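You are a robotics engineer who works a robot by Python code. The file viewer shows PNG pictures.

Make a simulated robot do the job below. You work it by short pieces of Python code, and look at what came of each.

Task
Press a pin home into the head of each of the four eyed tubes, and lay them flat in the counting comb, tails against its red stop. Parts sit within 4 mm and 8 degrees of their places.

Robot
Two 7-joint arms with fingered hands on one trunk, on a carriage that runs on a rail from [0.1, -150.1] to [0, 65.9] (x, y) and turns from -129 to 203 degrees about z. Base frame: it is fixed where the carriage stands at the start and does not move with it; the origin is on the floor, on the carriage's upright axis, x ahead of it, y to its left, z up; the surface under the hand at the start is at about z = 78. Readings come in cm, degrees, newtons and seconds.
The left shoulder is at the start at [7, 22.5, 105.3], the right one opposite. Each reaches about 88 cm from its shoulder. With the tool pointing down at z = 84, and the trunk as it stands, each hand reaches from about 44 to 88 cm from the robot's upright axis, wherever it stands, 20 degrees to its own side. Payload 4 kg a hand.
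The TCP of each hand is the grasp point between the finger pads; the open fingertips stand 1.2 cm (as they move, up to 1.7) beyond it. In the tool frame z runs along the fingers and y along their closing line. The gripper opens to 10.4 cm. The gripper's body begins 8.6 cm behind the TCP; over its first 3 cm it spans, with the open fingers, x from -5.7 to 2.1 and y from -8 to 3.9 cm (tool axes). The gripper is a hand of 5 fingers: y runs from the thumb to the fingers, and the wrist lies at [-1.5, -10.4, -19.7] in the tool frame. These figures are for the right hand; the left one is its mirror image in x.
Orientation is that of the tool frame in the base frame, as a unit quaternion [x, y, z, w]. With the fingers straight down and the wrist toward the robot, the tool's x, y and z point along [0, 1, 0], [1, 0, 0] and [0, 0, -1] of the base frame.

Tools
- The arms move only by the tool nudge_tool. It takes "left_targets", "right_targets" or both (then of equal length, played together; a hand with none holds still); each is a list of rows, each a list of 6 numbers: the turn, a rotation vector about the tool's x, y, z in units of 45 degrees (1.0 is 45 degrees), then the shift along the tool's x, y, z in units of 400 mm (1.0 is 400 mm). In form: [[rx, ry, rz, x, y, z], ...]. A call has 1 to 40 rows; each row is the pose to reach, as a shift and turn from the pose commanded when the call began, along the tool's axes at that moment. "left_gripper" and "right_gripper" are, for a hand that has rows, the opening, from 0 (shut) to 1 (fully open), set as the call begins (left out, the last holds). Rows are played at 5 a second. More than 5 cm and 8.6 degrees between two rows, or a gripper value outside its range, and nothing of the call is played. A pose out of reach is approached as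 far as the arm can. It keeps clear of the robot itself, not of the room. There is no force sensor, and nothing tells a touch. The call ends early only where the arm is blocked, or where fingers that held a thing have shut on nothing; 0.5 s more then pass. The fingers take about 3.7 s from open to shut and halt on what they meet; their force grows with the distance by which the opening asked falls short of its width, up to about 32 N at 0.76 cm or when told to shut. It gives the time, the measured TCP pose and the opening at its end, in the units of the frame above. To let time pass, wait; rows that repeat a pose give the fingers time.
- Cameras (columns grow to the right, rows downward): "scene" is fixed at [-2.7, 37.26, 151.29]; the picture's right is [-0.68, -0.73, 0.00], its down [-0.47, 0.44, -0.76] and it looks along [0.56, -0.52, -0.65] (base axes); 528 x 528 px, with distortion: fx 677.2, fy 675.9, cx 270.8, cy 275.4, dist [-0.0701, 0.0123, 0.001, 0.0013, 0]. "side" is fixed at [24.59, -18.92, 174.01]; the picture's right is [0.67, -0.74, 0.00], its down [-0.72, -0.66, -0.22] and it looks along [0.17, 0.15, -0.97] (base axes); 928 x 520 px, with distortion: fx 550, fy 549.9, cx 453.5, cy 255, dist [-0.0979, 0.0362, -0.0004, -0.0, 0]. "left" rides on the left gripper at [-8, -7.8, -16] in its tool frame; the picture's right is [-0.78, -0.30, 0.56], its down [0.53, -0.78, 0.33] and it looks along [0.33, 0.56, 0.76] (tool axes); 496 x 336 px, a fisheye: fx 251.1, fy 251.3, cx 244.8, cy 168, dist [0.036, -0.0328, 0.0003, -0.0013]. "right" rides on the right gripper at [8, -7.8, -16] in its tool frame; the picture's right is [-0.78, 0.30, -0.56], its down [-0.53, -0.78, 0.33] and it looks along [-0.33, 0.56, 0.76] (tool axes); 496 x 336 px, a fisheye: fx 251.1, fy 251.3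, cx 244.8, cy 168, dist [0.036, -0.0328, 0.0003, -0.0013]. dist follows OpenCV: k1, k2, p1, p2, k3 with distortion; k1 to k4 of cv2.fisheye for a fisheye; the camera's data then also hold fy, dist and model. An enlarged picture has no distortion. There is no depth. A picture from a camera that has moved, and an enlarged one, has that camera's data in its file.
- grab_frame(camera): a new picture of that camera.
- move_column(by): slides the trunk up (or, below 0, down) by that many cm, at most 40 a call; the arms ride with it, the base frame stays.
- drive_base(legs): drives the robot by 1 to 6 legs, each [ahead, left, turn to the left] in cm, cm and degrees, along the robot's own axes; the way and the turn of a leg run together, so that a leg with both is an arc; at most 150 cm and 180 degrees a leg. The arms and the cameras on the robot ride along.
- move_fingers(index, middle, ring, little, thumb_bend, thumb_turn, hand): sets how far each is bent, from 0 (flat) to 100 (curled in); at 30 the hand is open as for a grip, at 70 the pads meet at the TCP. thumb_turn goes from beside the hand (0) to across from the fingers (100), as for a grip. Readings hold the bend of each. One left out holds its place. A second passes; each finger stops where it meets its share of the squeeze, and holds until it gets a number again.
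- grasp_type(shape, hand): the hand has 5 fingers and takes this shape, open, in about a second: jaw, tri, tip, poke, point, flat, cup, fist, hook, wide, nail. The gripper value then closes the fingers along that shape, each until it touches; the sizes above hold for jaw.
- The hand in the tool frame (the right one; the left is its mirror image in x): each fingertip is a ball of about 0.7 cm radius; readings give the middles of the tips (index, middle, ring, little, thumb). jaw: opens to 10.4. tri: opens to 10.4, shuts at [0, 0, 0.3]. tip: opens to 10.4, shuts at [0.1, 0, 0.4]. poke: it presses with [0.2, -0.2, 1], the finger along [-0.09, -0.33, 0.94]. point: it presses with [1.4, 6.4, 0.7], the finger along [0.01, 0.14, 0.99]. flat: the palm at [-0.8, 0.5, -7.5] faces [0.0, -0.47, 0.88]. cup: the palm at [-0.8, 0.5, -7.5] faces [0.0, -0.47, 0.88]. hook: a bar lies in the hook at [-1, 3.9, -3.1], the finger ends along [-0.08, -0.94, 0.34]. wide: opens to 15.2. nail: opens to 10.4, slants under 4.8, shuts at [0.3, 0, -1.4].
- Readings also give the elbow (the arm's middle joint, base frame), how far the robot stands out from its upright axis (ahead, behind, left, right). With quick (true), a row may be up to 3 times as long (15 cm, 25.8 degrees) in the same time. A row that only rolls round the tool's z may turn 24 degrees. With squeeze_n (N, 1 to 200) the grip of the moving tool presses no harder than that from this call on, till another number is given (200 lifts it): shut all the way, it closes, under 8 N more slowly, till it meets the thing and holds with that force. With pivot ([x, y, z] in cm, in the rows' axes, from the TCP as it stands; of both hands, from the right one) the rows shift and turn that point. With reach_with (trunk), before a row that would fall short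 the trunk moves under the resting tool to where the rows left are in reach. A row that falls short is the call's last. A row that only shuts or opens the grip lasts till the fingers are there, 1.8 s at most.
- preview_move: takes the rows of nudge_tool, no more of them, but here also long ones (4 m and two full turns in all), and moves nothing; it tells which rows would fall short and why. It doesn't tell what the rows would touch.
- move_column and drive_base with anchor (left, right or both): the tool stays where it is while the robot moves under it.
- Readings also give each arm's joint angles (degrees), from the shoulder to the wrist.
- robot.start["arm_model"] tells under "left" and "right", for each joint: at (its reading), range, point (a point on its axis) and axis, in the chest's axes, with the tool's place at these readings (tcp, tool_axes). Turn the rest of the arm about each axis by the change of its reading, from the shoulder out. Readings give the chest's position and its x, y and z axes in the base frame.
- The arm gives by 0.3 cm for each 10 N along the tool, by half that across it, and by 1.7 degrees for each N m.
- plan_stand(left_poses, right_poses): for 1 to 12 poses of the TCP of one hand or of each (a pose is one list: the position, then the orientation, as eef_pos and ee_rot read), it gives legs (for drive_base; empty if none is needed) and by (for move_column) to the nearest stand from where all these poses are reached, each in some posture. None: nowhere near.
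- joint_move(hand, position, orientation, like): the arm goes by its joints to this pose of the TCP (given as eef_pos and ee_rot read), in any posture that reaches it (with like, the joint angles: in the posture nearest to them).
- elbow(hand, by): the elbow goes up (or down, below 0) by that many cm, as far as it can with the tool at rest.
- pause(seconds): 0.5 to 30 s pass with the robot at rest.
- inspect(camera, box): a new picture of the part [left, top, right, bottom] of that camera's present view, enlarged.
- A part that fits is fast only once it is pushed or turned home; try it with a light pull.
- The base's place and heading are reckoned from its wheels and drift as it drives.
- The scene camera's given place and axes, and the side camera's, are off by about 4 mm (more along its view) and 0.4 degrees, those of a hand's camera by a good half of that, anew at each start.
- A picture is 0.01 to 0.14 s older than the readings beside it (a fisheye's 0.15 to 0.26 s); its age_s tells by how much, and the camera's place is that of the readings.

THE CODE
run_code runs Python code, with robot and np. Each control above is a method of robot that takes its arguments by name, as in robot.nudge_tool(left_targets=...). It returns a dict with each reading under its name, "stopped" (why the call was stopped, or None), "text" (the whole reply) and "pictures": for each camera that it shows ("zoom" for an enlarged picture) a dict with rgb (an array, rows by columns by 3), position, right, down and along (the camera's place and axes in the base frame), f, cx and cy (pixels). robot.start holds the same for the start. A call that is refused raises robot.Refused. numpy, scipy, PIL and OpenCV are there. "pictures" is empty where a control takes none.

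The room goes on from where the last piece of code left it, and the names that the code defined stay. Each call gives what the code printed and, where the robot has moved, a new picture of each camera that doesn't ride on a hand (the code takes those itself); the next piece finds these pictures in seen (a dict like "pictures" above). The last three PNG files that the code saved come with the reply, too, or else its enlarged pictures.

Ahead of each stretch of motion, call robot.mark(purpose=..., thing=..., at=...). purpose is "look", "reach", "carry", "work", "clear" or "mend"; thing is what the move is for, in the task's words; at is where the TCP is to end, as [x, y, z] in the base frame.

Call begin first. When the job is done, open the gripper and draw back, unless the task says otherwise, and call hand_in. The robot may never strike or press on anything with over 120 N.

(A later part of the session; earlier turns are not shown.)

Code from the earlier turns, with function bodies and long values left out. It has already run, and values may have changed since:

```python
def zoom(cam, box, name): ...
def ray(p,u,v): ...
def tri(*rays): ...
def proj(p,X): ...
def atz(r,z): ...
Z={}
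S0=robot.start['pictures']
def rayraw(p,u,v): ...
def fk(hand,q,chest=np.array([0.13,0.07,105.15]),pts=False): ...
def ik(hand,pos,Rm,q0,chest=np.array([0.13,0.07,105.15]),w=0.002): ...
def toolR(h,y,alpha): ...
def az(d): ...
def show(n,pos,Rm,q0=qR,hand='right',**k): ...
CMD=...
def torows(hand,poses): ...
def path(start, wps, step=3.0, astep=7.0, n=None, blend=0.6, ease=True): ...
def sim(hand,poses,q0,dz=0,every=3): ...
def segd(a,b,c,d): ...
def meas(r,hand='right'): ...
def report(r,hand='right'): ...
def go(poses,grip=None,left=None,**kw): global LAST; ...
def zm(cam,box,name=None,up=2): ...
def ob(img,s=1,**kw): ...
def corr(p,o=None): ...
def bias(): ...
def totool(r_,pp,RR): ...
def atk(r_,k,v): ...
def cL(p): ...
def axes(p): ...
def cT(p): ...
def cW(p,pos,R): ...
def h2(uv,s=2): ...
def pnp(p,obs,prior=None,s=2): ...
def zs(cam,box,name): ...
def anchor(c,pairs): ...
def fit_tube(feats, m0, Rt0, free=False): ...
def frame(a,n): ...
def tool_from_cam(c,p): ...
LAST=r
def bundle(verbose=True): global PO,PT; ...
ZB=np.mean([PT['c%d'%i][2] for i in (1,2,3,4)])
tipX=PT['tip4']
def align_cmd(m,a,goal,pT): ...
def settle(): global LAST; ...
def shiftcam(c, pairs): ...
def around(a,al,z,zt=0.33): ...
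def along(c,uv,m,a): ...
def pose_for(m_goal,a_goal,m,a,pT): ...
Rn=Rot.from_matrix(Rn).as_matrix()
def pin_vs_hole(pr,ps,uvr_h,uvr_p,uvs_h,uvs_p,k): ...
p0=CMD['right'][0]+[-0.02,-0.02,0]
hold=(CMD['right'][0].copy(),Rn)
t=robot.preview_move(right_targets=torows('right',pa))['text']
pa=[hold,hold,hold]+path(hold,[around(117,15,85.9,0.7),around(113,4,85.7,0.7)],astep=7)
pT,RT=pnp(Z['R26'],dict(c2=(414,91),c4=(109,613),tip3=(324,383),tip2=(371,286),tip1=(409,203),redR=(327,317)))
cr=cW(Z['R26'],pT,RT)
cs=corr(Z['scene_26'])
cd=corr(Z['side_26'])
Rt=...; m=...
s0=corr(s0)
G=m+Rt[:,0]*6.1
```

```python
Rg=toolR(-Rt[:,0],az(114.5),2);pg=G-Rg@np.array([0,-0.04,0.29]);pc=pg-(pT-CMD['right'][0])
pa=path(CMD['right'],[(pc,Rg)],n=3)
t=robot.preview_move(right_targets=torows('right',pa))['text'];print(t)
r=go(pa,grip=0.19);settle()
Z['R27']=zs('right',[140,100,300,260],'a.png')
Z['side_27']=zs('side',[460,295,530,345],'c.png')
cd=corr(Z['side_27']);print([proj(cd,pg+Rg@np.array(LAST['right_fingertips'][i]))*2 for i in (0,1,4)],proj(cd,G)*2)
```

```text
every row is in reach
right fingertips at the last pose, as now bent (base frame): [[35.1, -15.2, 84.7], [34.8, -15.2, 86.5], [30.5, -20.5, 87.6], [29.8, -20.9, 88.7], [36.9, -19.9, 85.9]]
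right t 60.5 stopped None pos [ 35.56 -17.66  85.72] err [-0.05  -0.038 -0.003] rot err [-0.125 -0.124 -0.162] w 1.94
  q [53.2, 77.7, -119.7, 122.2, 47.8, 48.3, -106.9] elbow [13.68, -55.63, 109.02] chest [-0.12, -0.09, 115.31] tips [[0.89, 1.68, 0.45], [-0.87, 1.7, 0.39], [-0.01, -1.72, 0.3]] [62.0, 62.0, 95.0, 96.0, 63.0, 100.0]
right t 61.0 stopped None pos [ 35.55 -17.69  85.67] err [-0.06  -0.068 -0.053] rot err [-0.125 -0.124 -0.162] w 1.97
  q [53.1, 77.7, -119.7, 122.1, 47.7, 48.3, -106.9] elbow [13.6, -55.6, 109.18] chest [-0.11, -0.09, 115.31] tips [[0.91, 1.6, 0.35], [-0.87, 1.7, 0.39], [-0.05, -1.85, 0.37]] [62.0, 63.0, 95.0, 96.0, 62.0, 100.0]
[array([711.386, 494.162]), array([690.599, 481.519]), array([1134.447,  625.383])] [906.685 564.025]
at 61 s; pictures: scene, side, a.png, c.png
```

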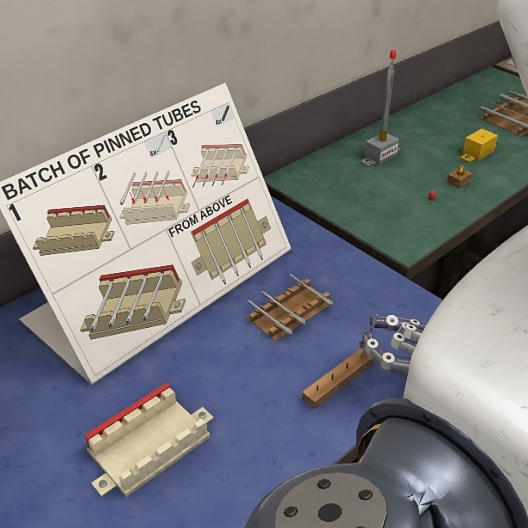

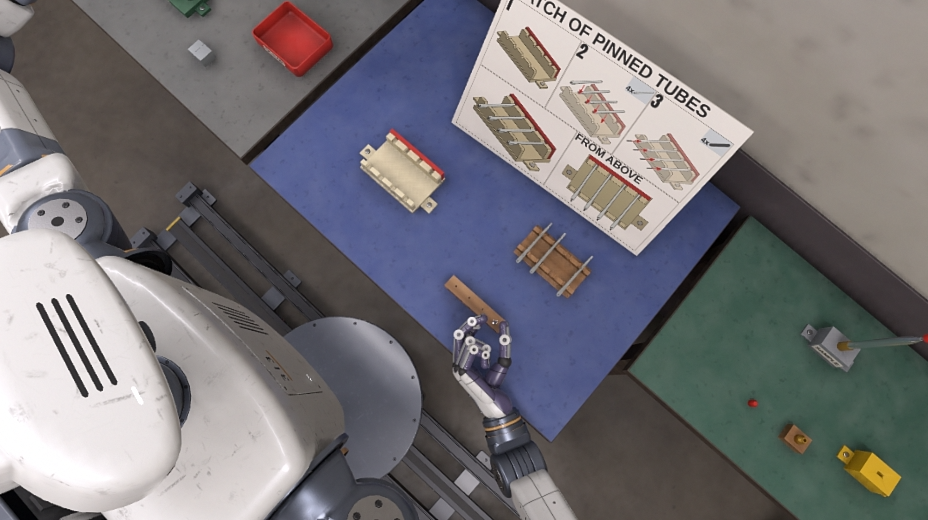

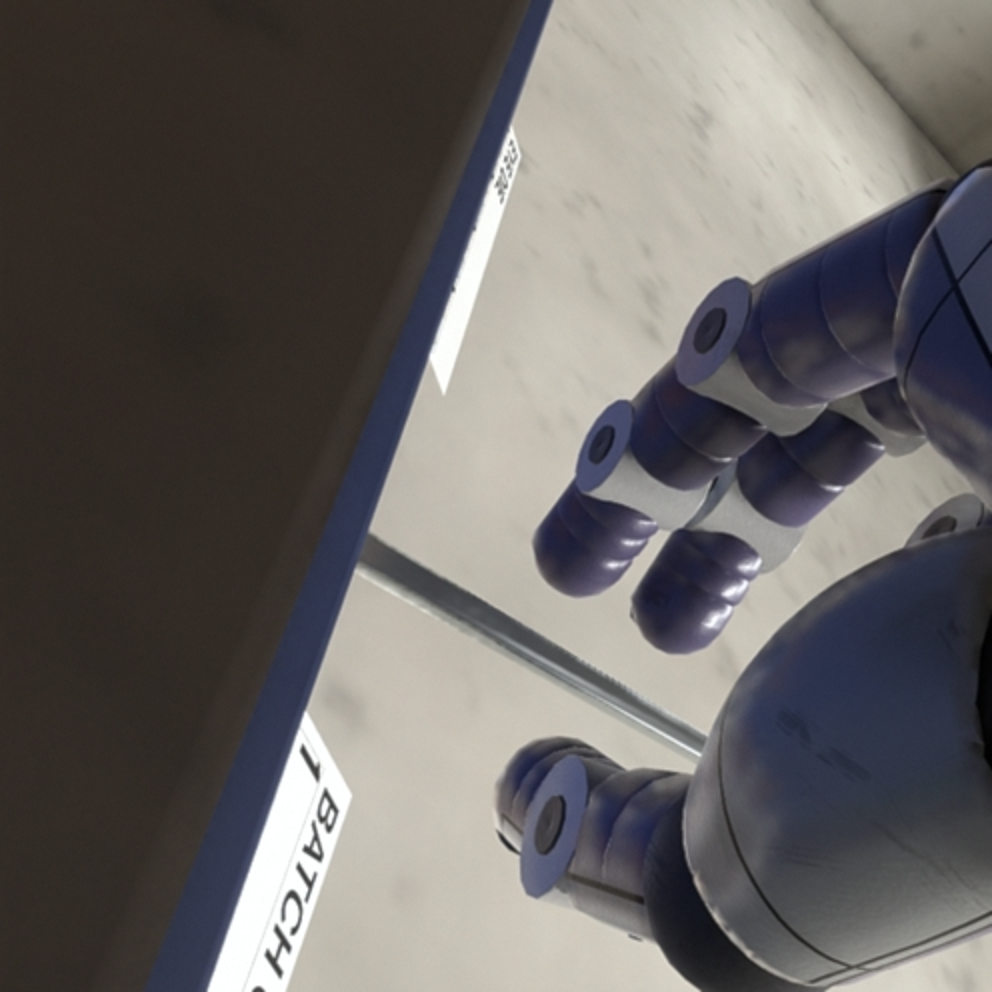

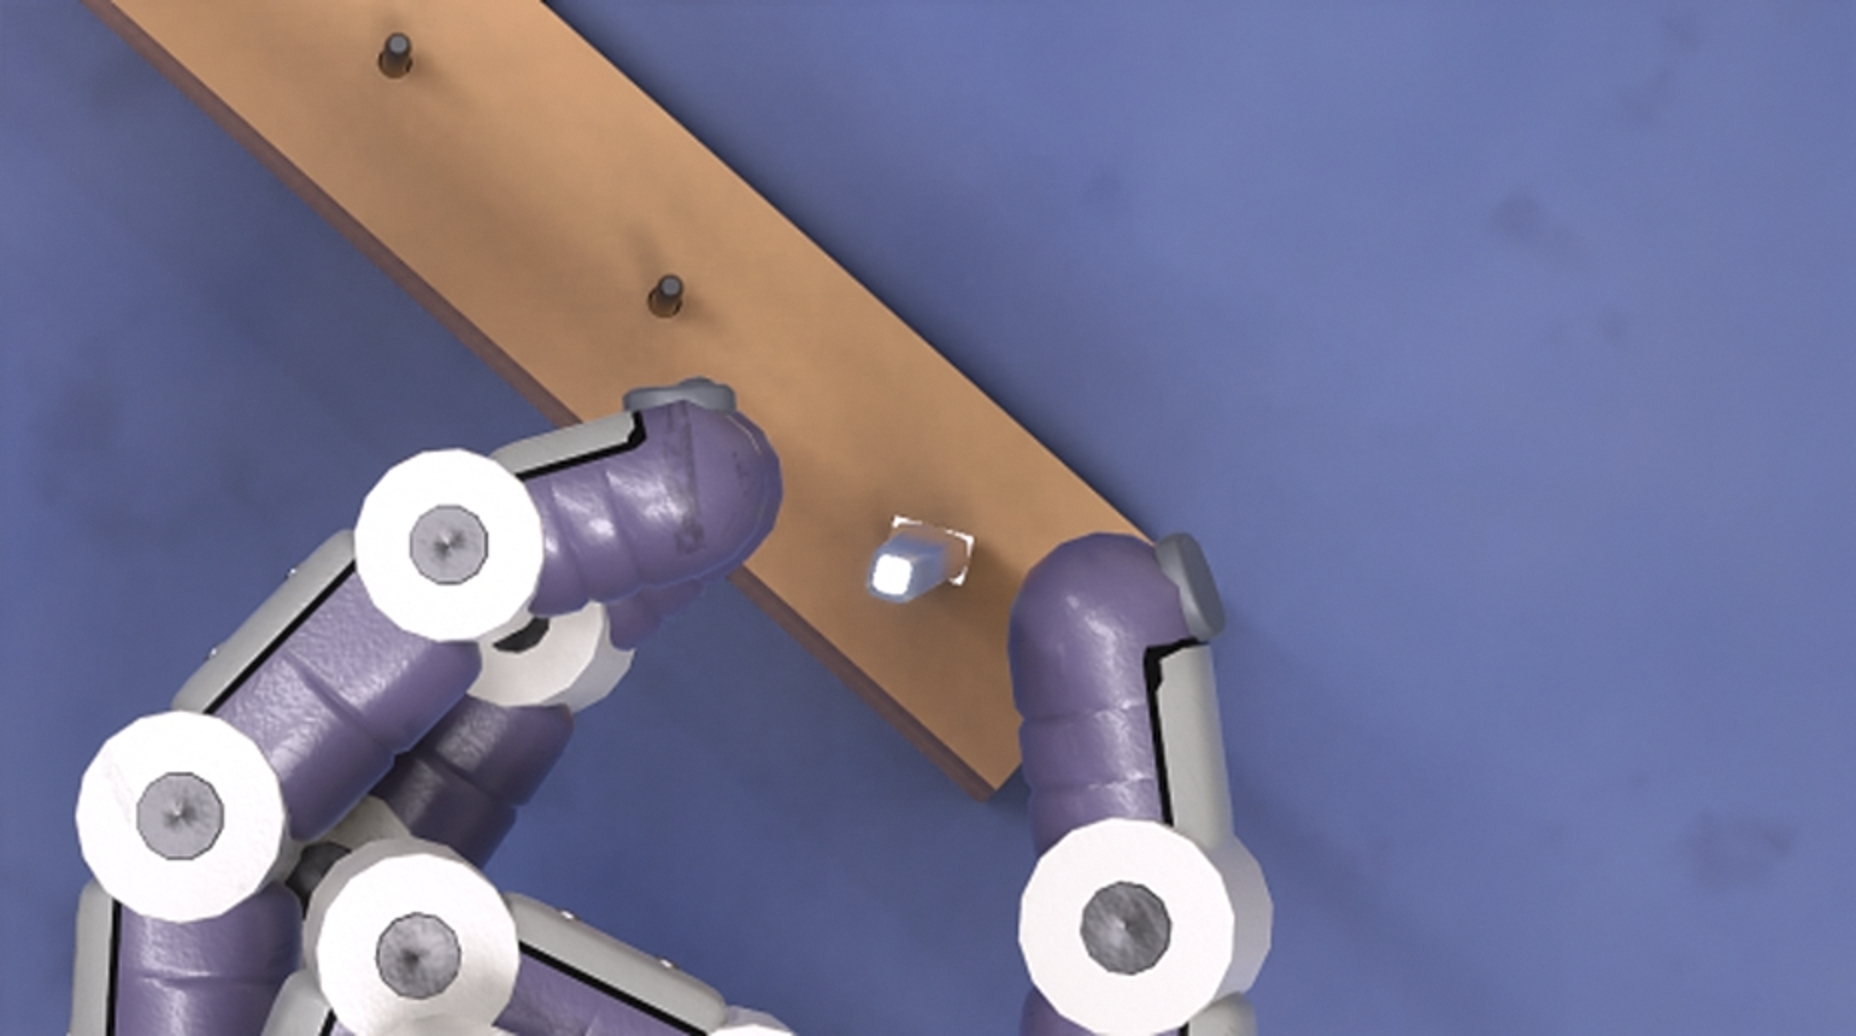

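```python
r=go([(CMD['right'][0]+Rg[:,2]*0.03,Rg)]*6,grip=0,squeeze_n=7)
Z['R28']=zs('right',[140,100,300,260],'a.png')
Z['side_28']=zs('side',[460,295,530,345],'c.png')
```

```text
right t 63.6 stopped None pos [ 35.54 -17.67  85.68] err [-0.097 -0.06  -0.047] rot err [-0.159  0.034 -0.166] w 0.0
  q [53.1, 77.7, -119.7, 122.1, 47.7, 48.3, -106.8] elbow [13.6, -55.6, 109.18] chest [-0.11, -0.08, 115.31] tips [[0.97, 0.56, 0.48], [-0.84, 0.56, 0.23], [0.05, -0.92, 0.34]] [68.0, 70.0, 100.0, 100.0, 69.0, 100.0]
at 64 s; pictures: scene, side, a.png, c.png
```

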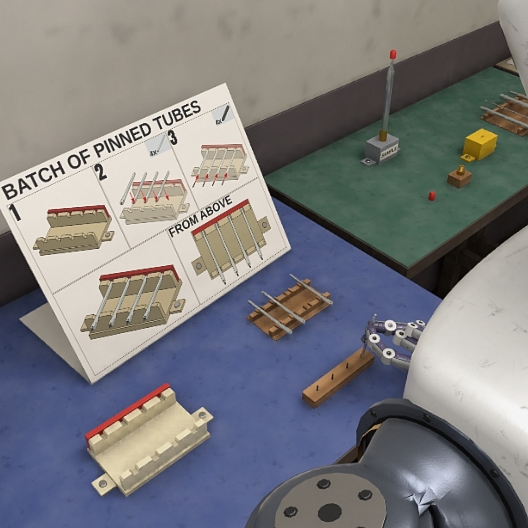

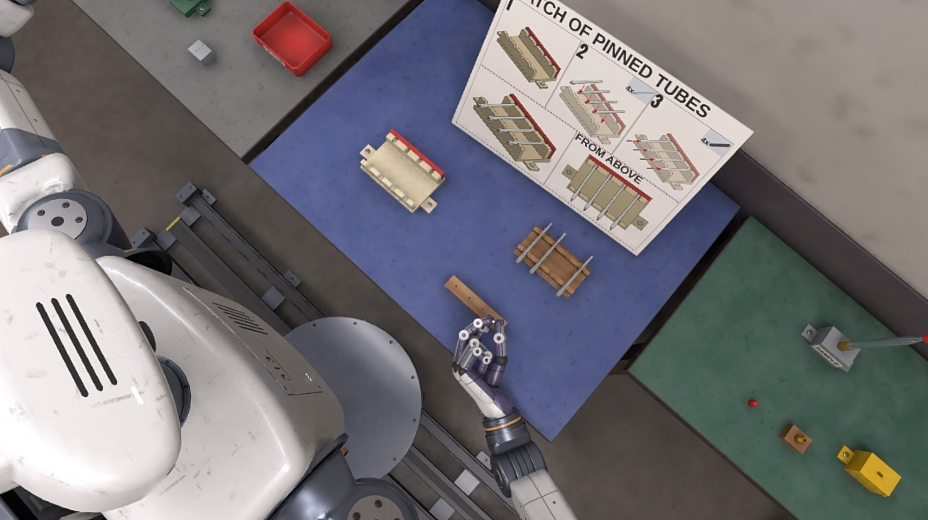

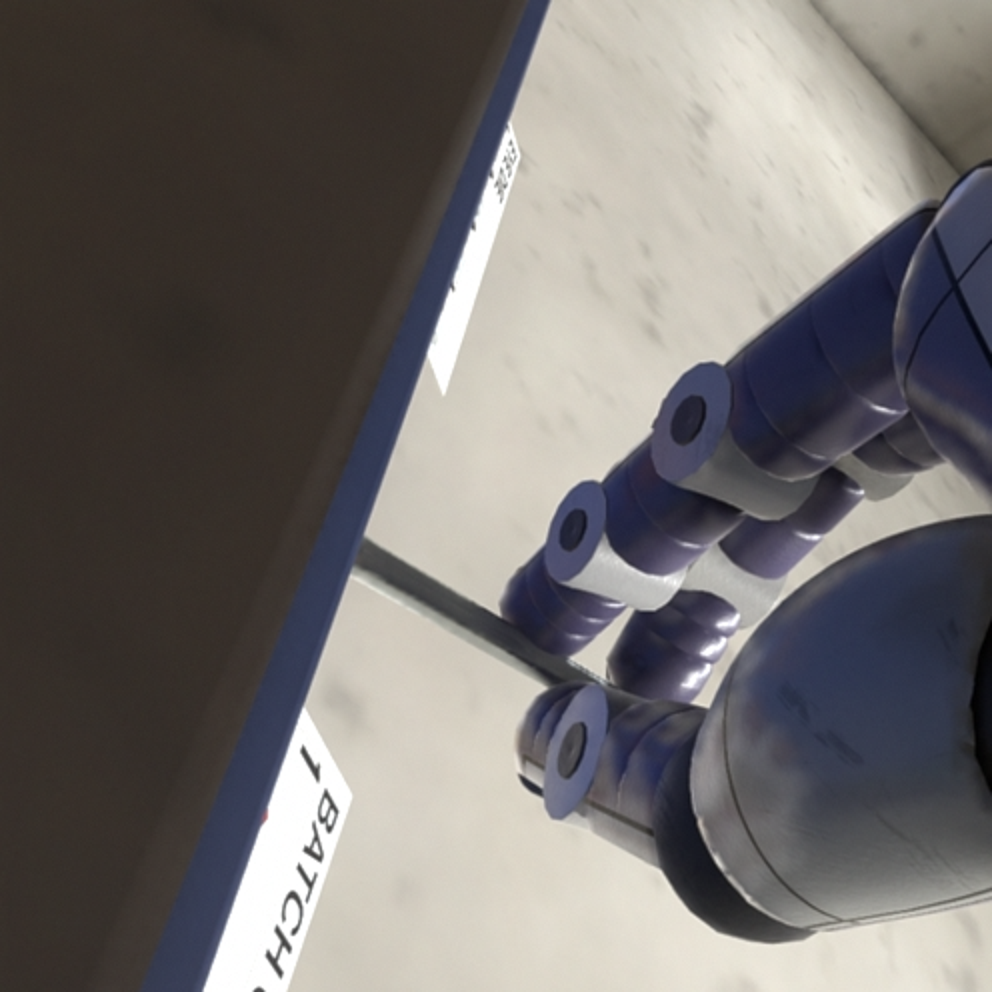

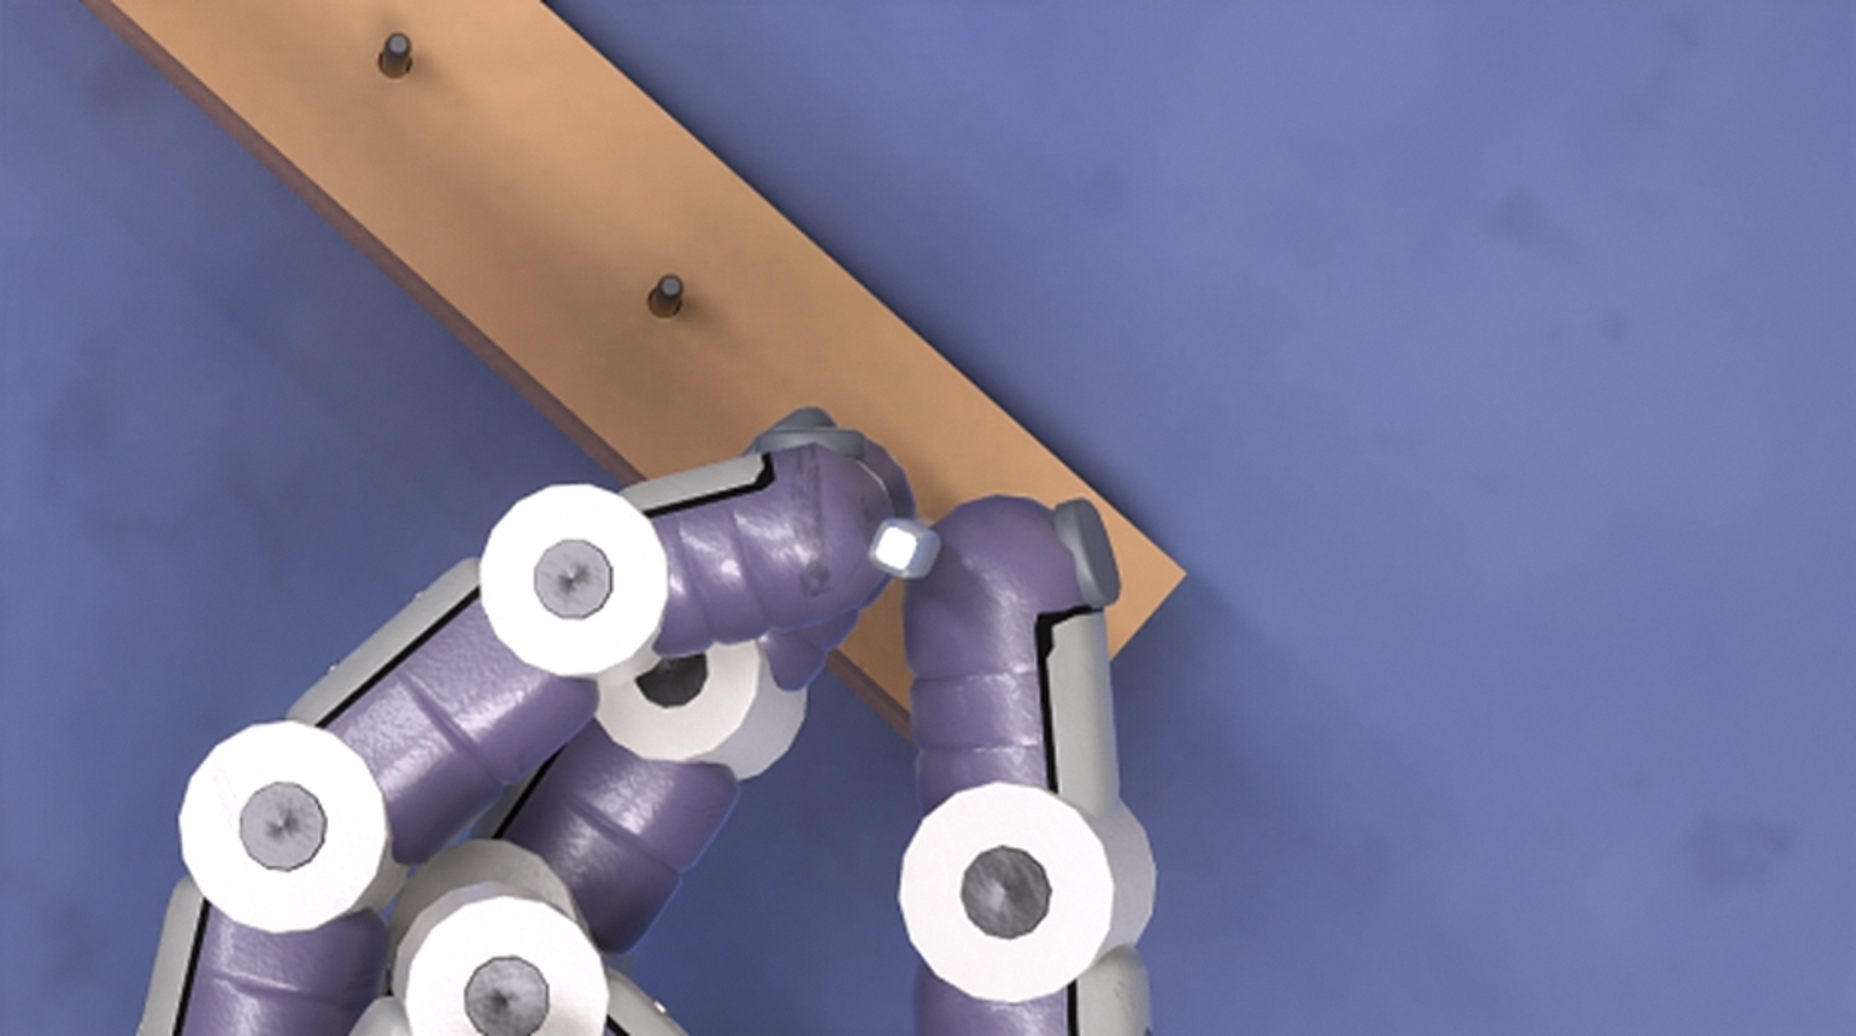

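```python
r=go([(CMD['right'][0]+Rt[:,0]*0.03,Rg)]*3,grip=0,squeeze_n=11)
Z['R29']=zs('right',[140,100,300,260],'a.png')
Z['side_29']=zs('side',[460,295,530,345],'c.png')
```

```text
right t 64.3 stopped None pos [ 35.76 -17.56  85.7 ] err [ 0.128  0.05  -0.056] rot err [-0.159  0.034 -0.166] w 0.0
  q [53.2, 77.6, -119.6, 122.0, 47.8, 48.2, -106.7] elbow [13.6, -55.6, 109.18] chest [-0.12, -0.09, 115.31] tips [[0.92, 0.59, 0.54], [-0.84, 0.56, 0.23], [0.05, -0.92, 0.34]] [68.0, 70.0, 100.0, 100.0, 69.0, 100.0]
at 64 s; pictures: scene, side, a.png, c.png
```

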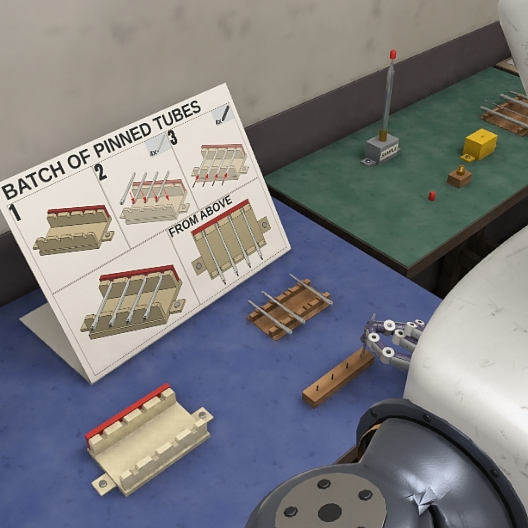

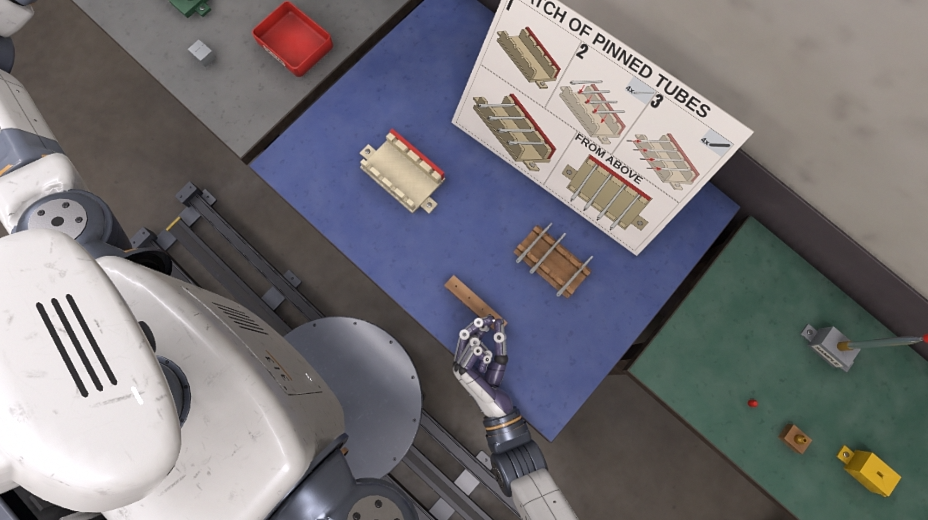

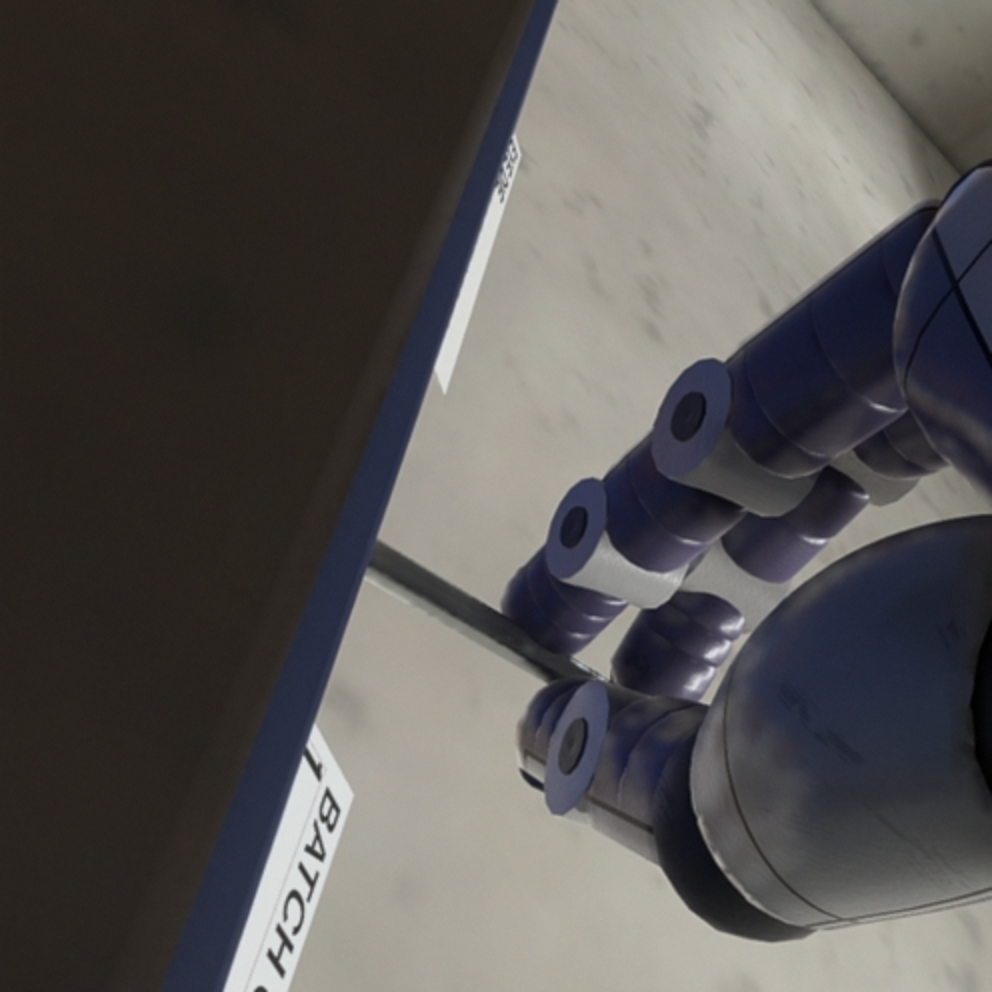

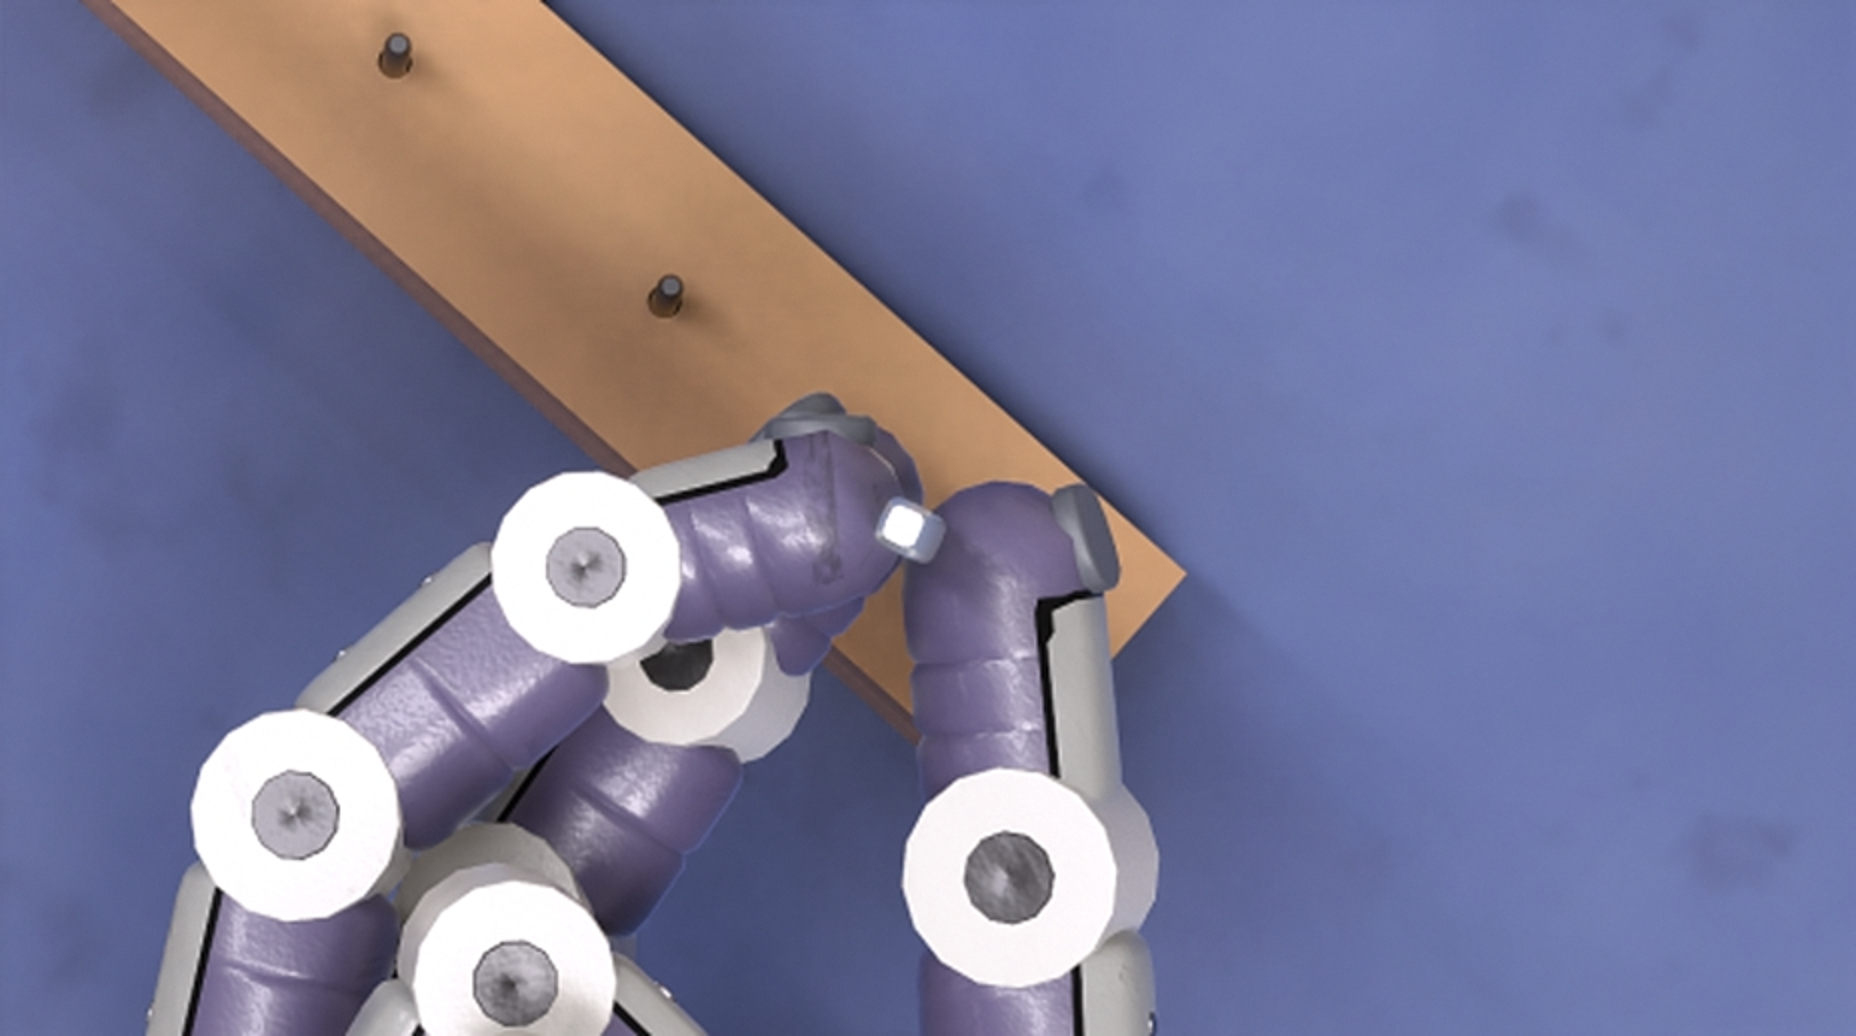

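```python
cd=corr(Z['side_29']);T_=atz(ray(cd,*h2((904,528))),m[2]+9.6*0.988);a=(T_-m)/np.linalg.norm(T_-m);print(a)
pT=CMD['right'][0]+[0.15,0,-0.05]
pn,Rn=pose_for(np.array([37.08,-16.4,ZB+0.85]),np.array([0,0,1.]),m,a,pT)
robot.mark(purpose='work',thing='pin home into the eyed tube',at=list(map(float,pn-[0,0,0.6])))
p0=CMD['right'][0].copy()
pa=[(p0+a*0.3,Rg),(p0+a*0.75,Rg)]+path((p0+a*1.1,Rg),[(pn,Rn)],n=4)
r=go(pa);settle()
Z['R30']=zs('right',[140,100,300,260],'a.png')
Z['R30_b']=zs('right',[140,145,195,200],'b.png')
Z['scene_30']=zs('scene',[330,292,398,366],'c.png')
```

```text
[-0.133  0.015  0.991]
right t 65.9 stopped None pos [ 36.57 -16.62  86.6 ] err [ 0.077 -0.1   -0.074] rot err [ 0.138 -0.14  -0.117] w 0.0
  q [55.8, 79.2, -118.1, 126.1, 50.0, 41.3, -99.3] elbow [13.31, -55.78, 110.15] chest [-0.11, -0.09, 115.31] tips [[0.93, 0.48, 0.47], [-0.91, 0.68, 0.28], [0.05, -0.92, 0.34]] [68.0, 70.0, 100.0, 100.0, 70.0, 100.0]
right t 66.4 stopped None pos [ 36.56 -16.64  86.6 ] err [ 0.067 -0.12  -0.074] rot err [ 0.138 -0.14  -0.117] w 0.0
  q [55.8, 79.2, -118.1, 126.0, 50.0, 41.3, -99.3] elbow [13.31, -55.78, 110.15] chest [-0.11, -0.09, 115.31] tips [[0.93, 0.48, 0.47], [-0.91, 0.68, 0.28], [0.05, -0.92, 0.34]] [68.0, 70.0, 100.0, 100.0, 70.0, 100.0]
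at 66 s; pictures: scene, side, a.png, b.png, c.png
```

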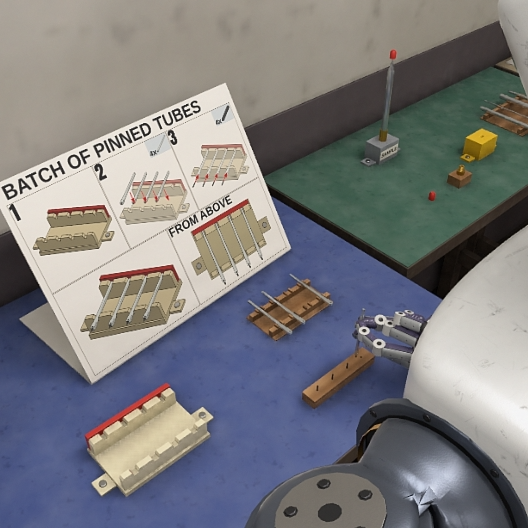

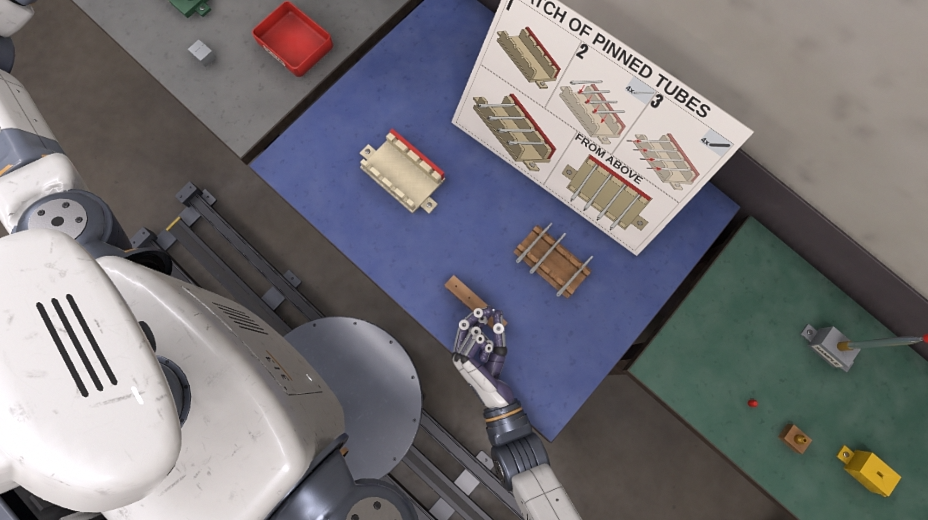

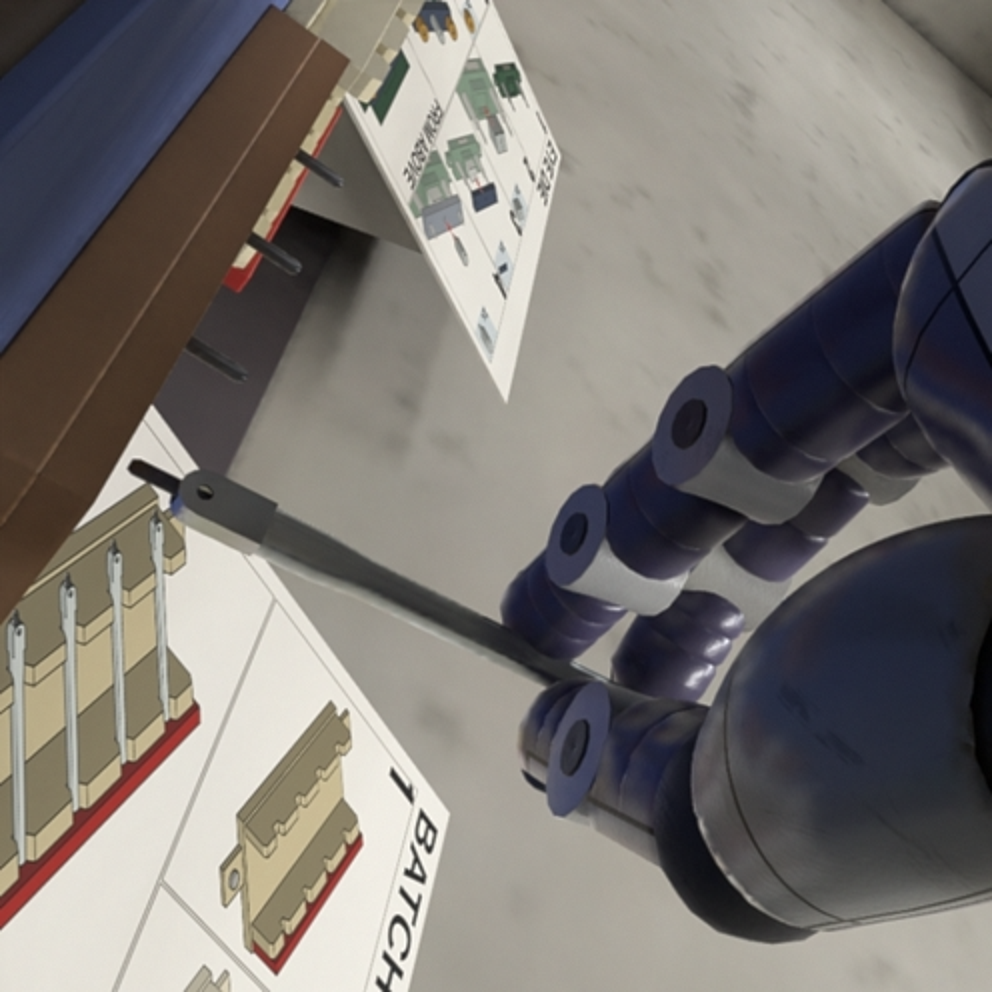

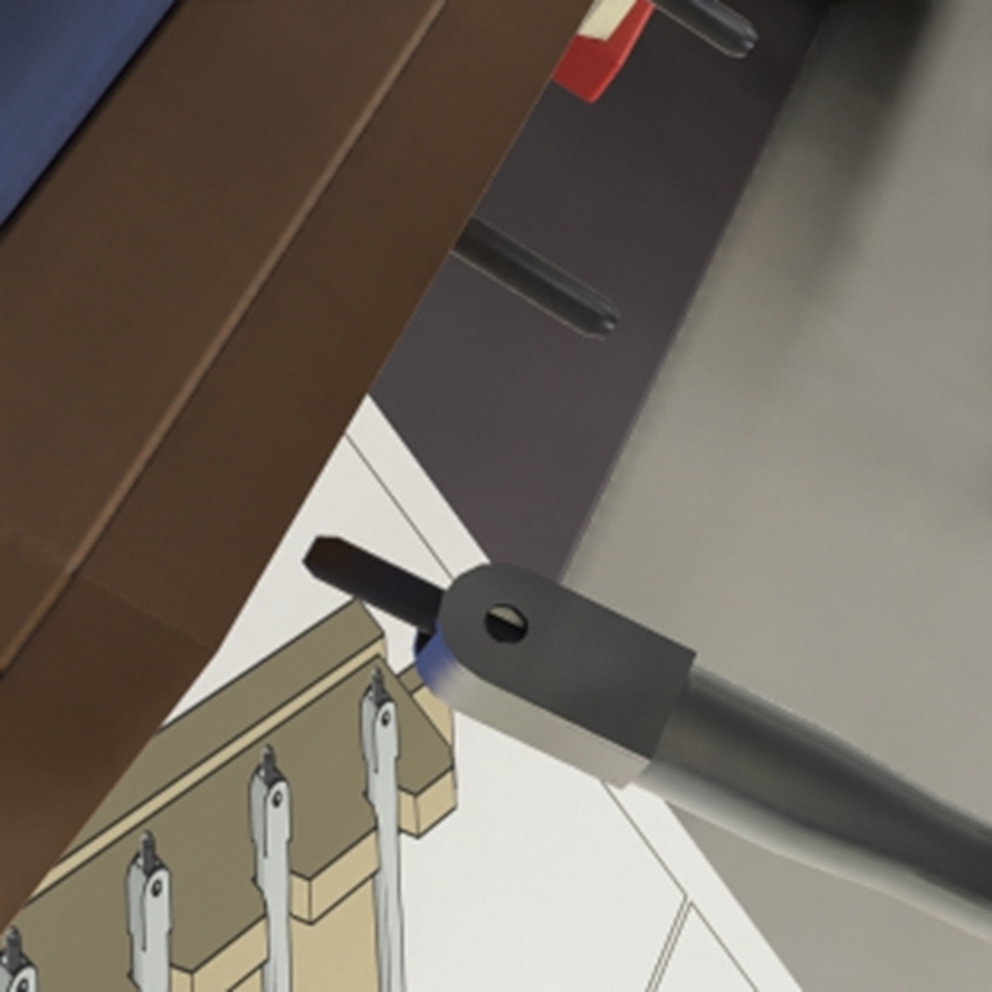

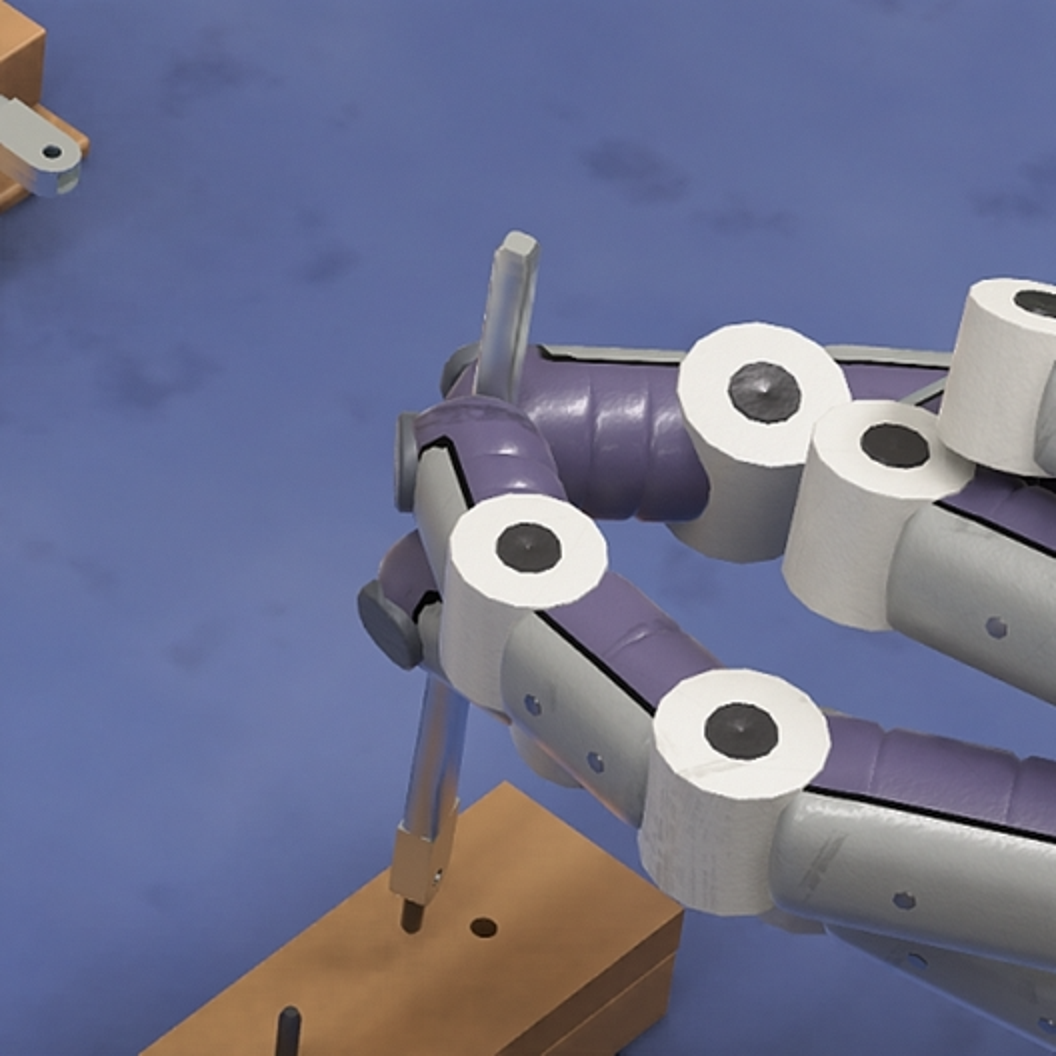

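```python
pT,RT=pnp(Z['R30'],dict(c2=(351,61),tip3=(246,378),tip2=(299,270),tip1=(342,184),redR=(238,293)))
cr=shiftcam(cW(Z['R30_b'],pT,RT),[(PT['tip3'],(615,326))]);cra=cW(Z['R30'],pT,RT);cs=corr(Z['scene_30'])
m,Rt=fit_tube([(cr,'eye',-1,(506,622)),(cr,'cor',(-1,1),(697,653)),(cr,'cor',(-1,-1),(652,759)),(cr,'cor',(1,-1),(625,789)),(cra,'line',0,(480,633)),
 (cs,'cor',(1,1),(397,825)),(cs,'cor',(-1,1),(431,839)),(cs,'cor',(-1,-1),(458,799)),(cs,'ax',-0.62,(411,929)),(cs,'tail',0,(519,243))],PT['h4']+[0,1,0.9],frame([0,0,1],az(20)))
print('protrusion',-along(cr,(309,549),m,Rt[:,0]))
m_t=RT.T@(m-pT);Rt_t=RT.T@Rt;print(m_t,Rt_t,atk((m_t,Rt_t[:,0]),0,0))
pn,Rn=pose_for(np.array([m[0],m[1],ZB+0.62]),np.array([0,0,1.]),m,Rt[:,0],pT);PC=pn.copy()
r=go([(pn+[0,0,0.15],Rn)]+[(pn-[0,0,z],Rn) for z in (0.0,0.2,0.4,0.6)]);settle()
Z['R31']=zs('right',[140,100,300,260],'a.png')
Z['R31_b']=zs('right',[140,145,195,200],'b.png')
Z['side_31']=zs('side',[455,290,525,340],'c.png')
```

```text
pnp [ 0.087 -0.063 -0.007  0.154 -0.239  0.048] res 0.40080020279617656
shift [ 0.002 -0.    -0.013] [array([0., 0.])]
res [ 0.   0.6 -0.1  1.   0.6 -0.3 -0.1 -0.4 -1.   0.   1.1  0.3  1.8  0.2  0.5 -0.7 -0.8 -0.1  0. ] 
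mouth [ 37.402 -16.786  80.554] axis [-0.062  0.047  0.997] n [0.956 0.29  0.046]
protrusion 0.642711258600696
[ 6.117 -0.528  0.61 ] [[-0.997 -0.037  0.065]
 [ 0.069 -0.127  0.99 ]
 [-0.028  0.991  0.129]] [ 0.    -0.104  0.437]
right t 67.9 stopped None pos [ 36.86 -16.71  86.03] err [-0.014  0.097  0.201] rot err [ 0.267 -0.194 -0.025] w 0.0
  q [55.8, 78.1, -118.1, 124.2, 49.7, 42.8, -94.0] elbow [13.68, -55.28, 109.2] chest [-0.16, -0.06, 115.31] tips [[0.93, 0.48, 0.47], [-0.88, 0.71, 0.35], [-0.17, -0.85, 0.29]] [68.0, 70.0, 100.0, 100.0, 69.0, 100.0]
right t 68.4 stopped None pos [ 36.92 -16.74  85.9 ] err [0.046 0.067 0.071] rot err [ 0.032 -0.247  0.06 ] w 0.0
  q [55.8, 78.2, -118.1, 124.2, 49.6, 42.7, -94.0] elbow [13.68, -55.28, 109.2] chest [-0.15, -0.07, 115.31] tips [[0.94, 0.45, 0.45], [-0.86, 0.81, 0.47], [-0.17, -0.85, 0.29]] [69.0, 70.0, 100.0, 100.0, 69.0, 100.0]
at 68 s; pictures: scene, side, a.png, b.png, c.png
```

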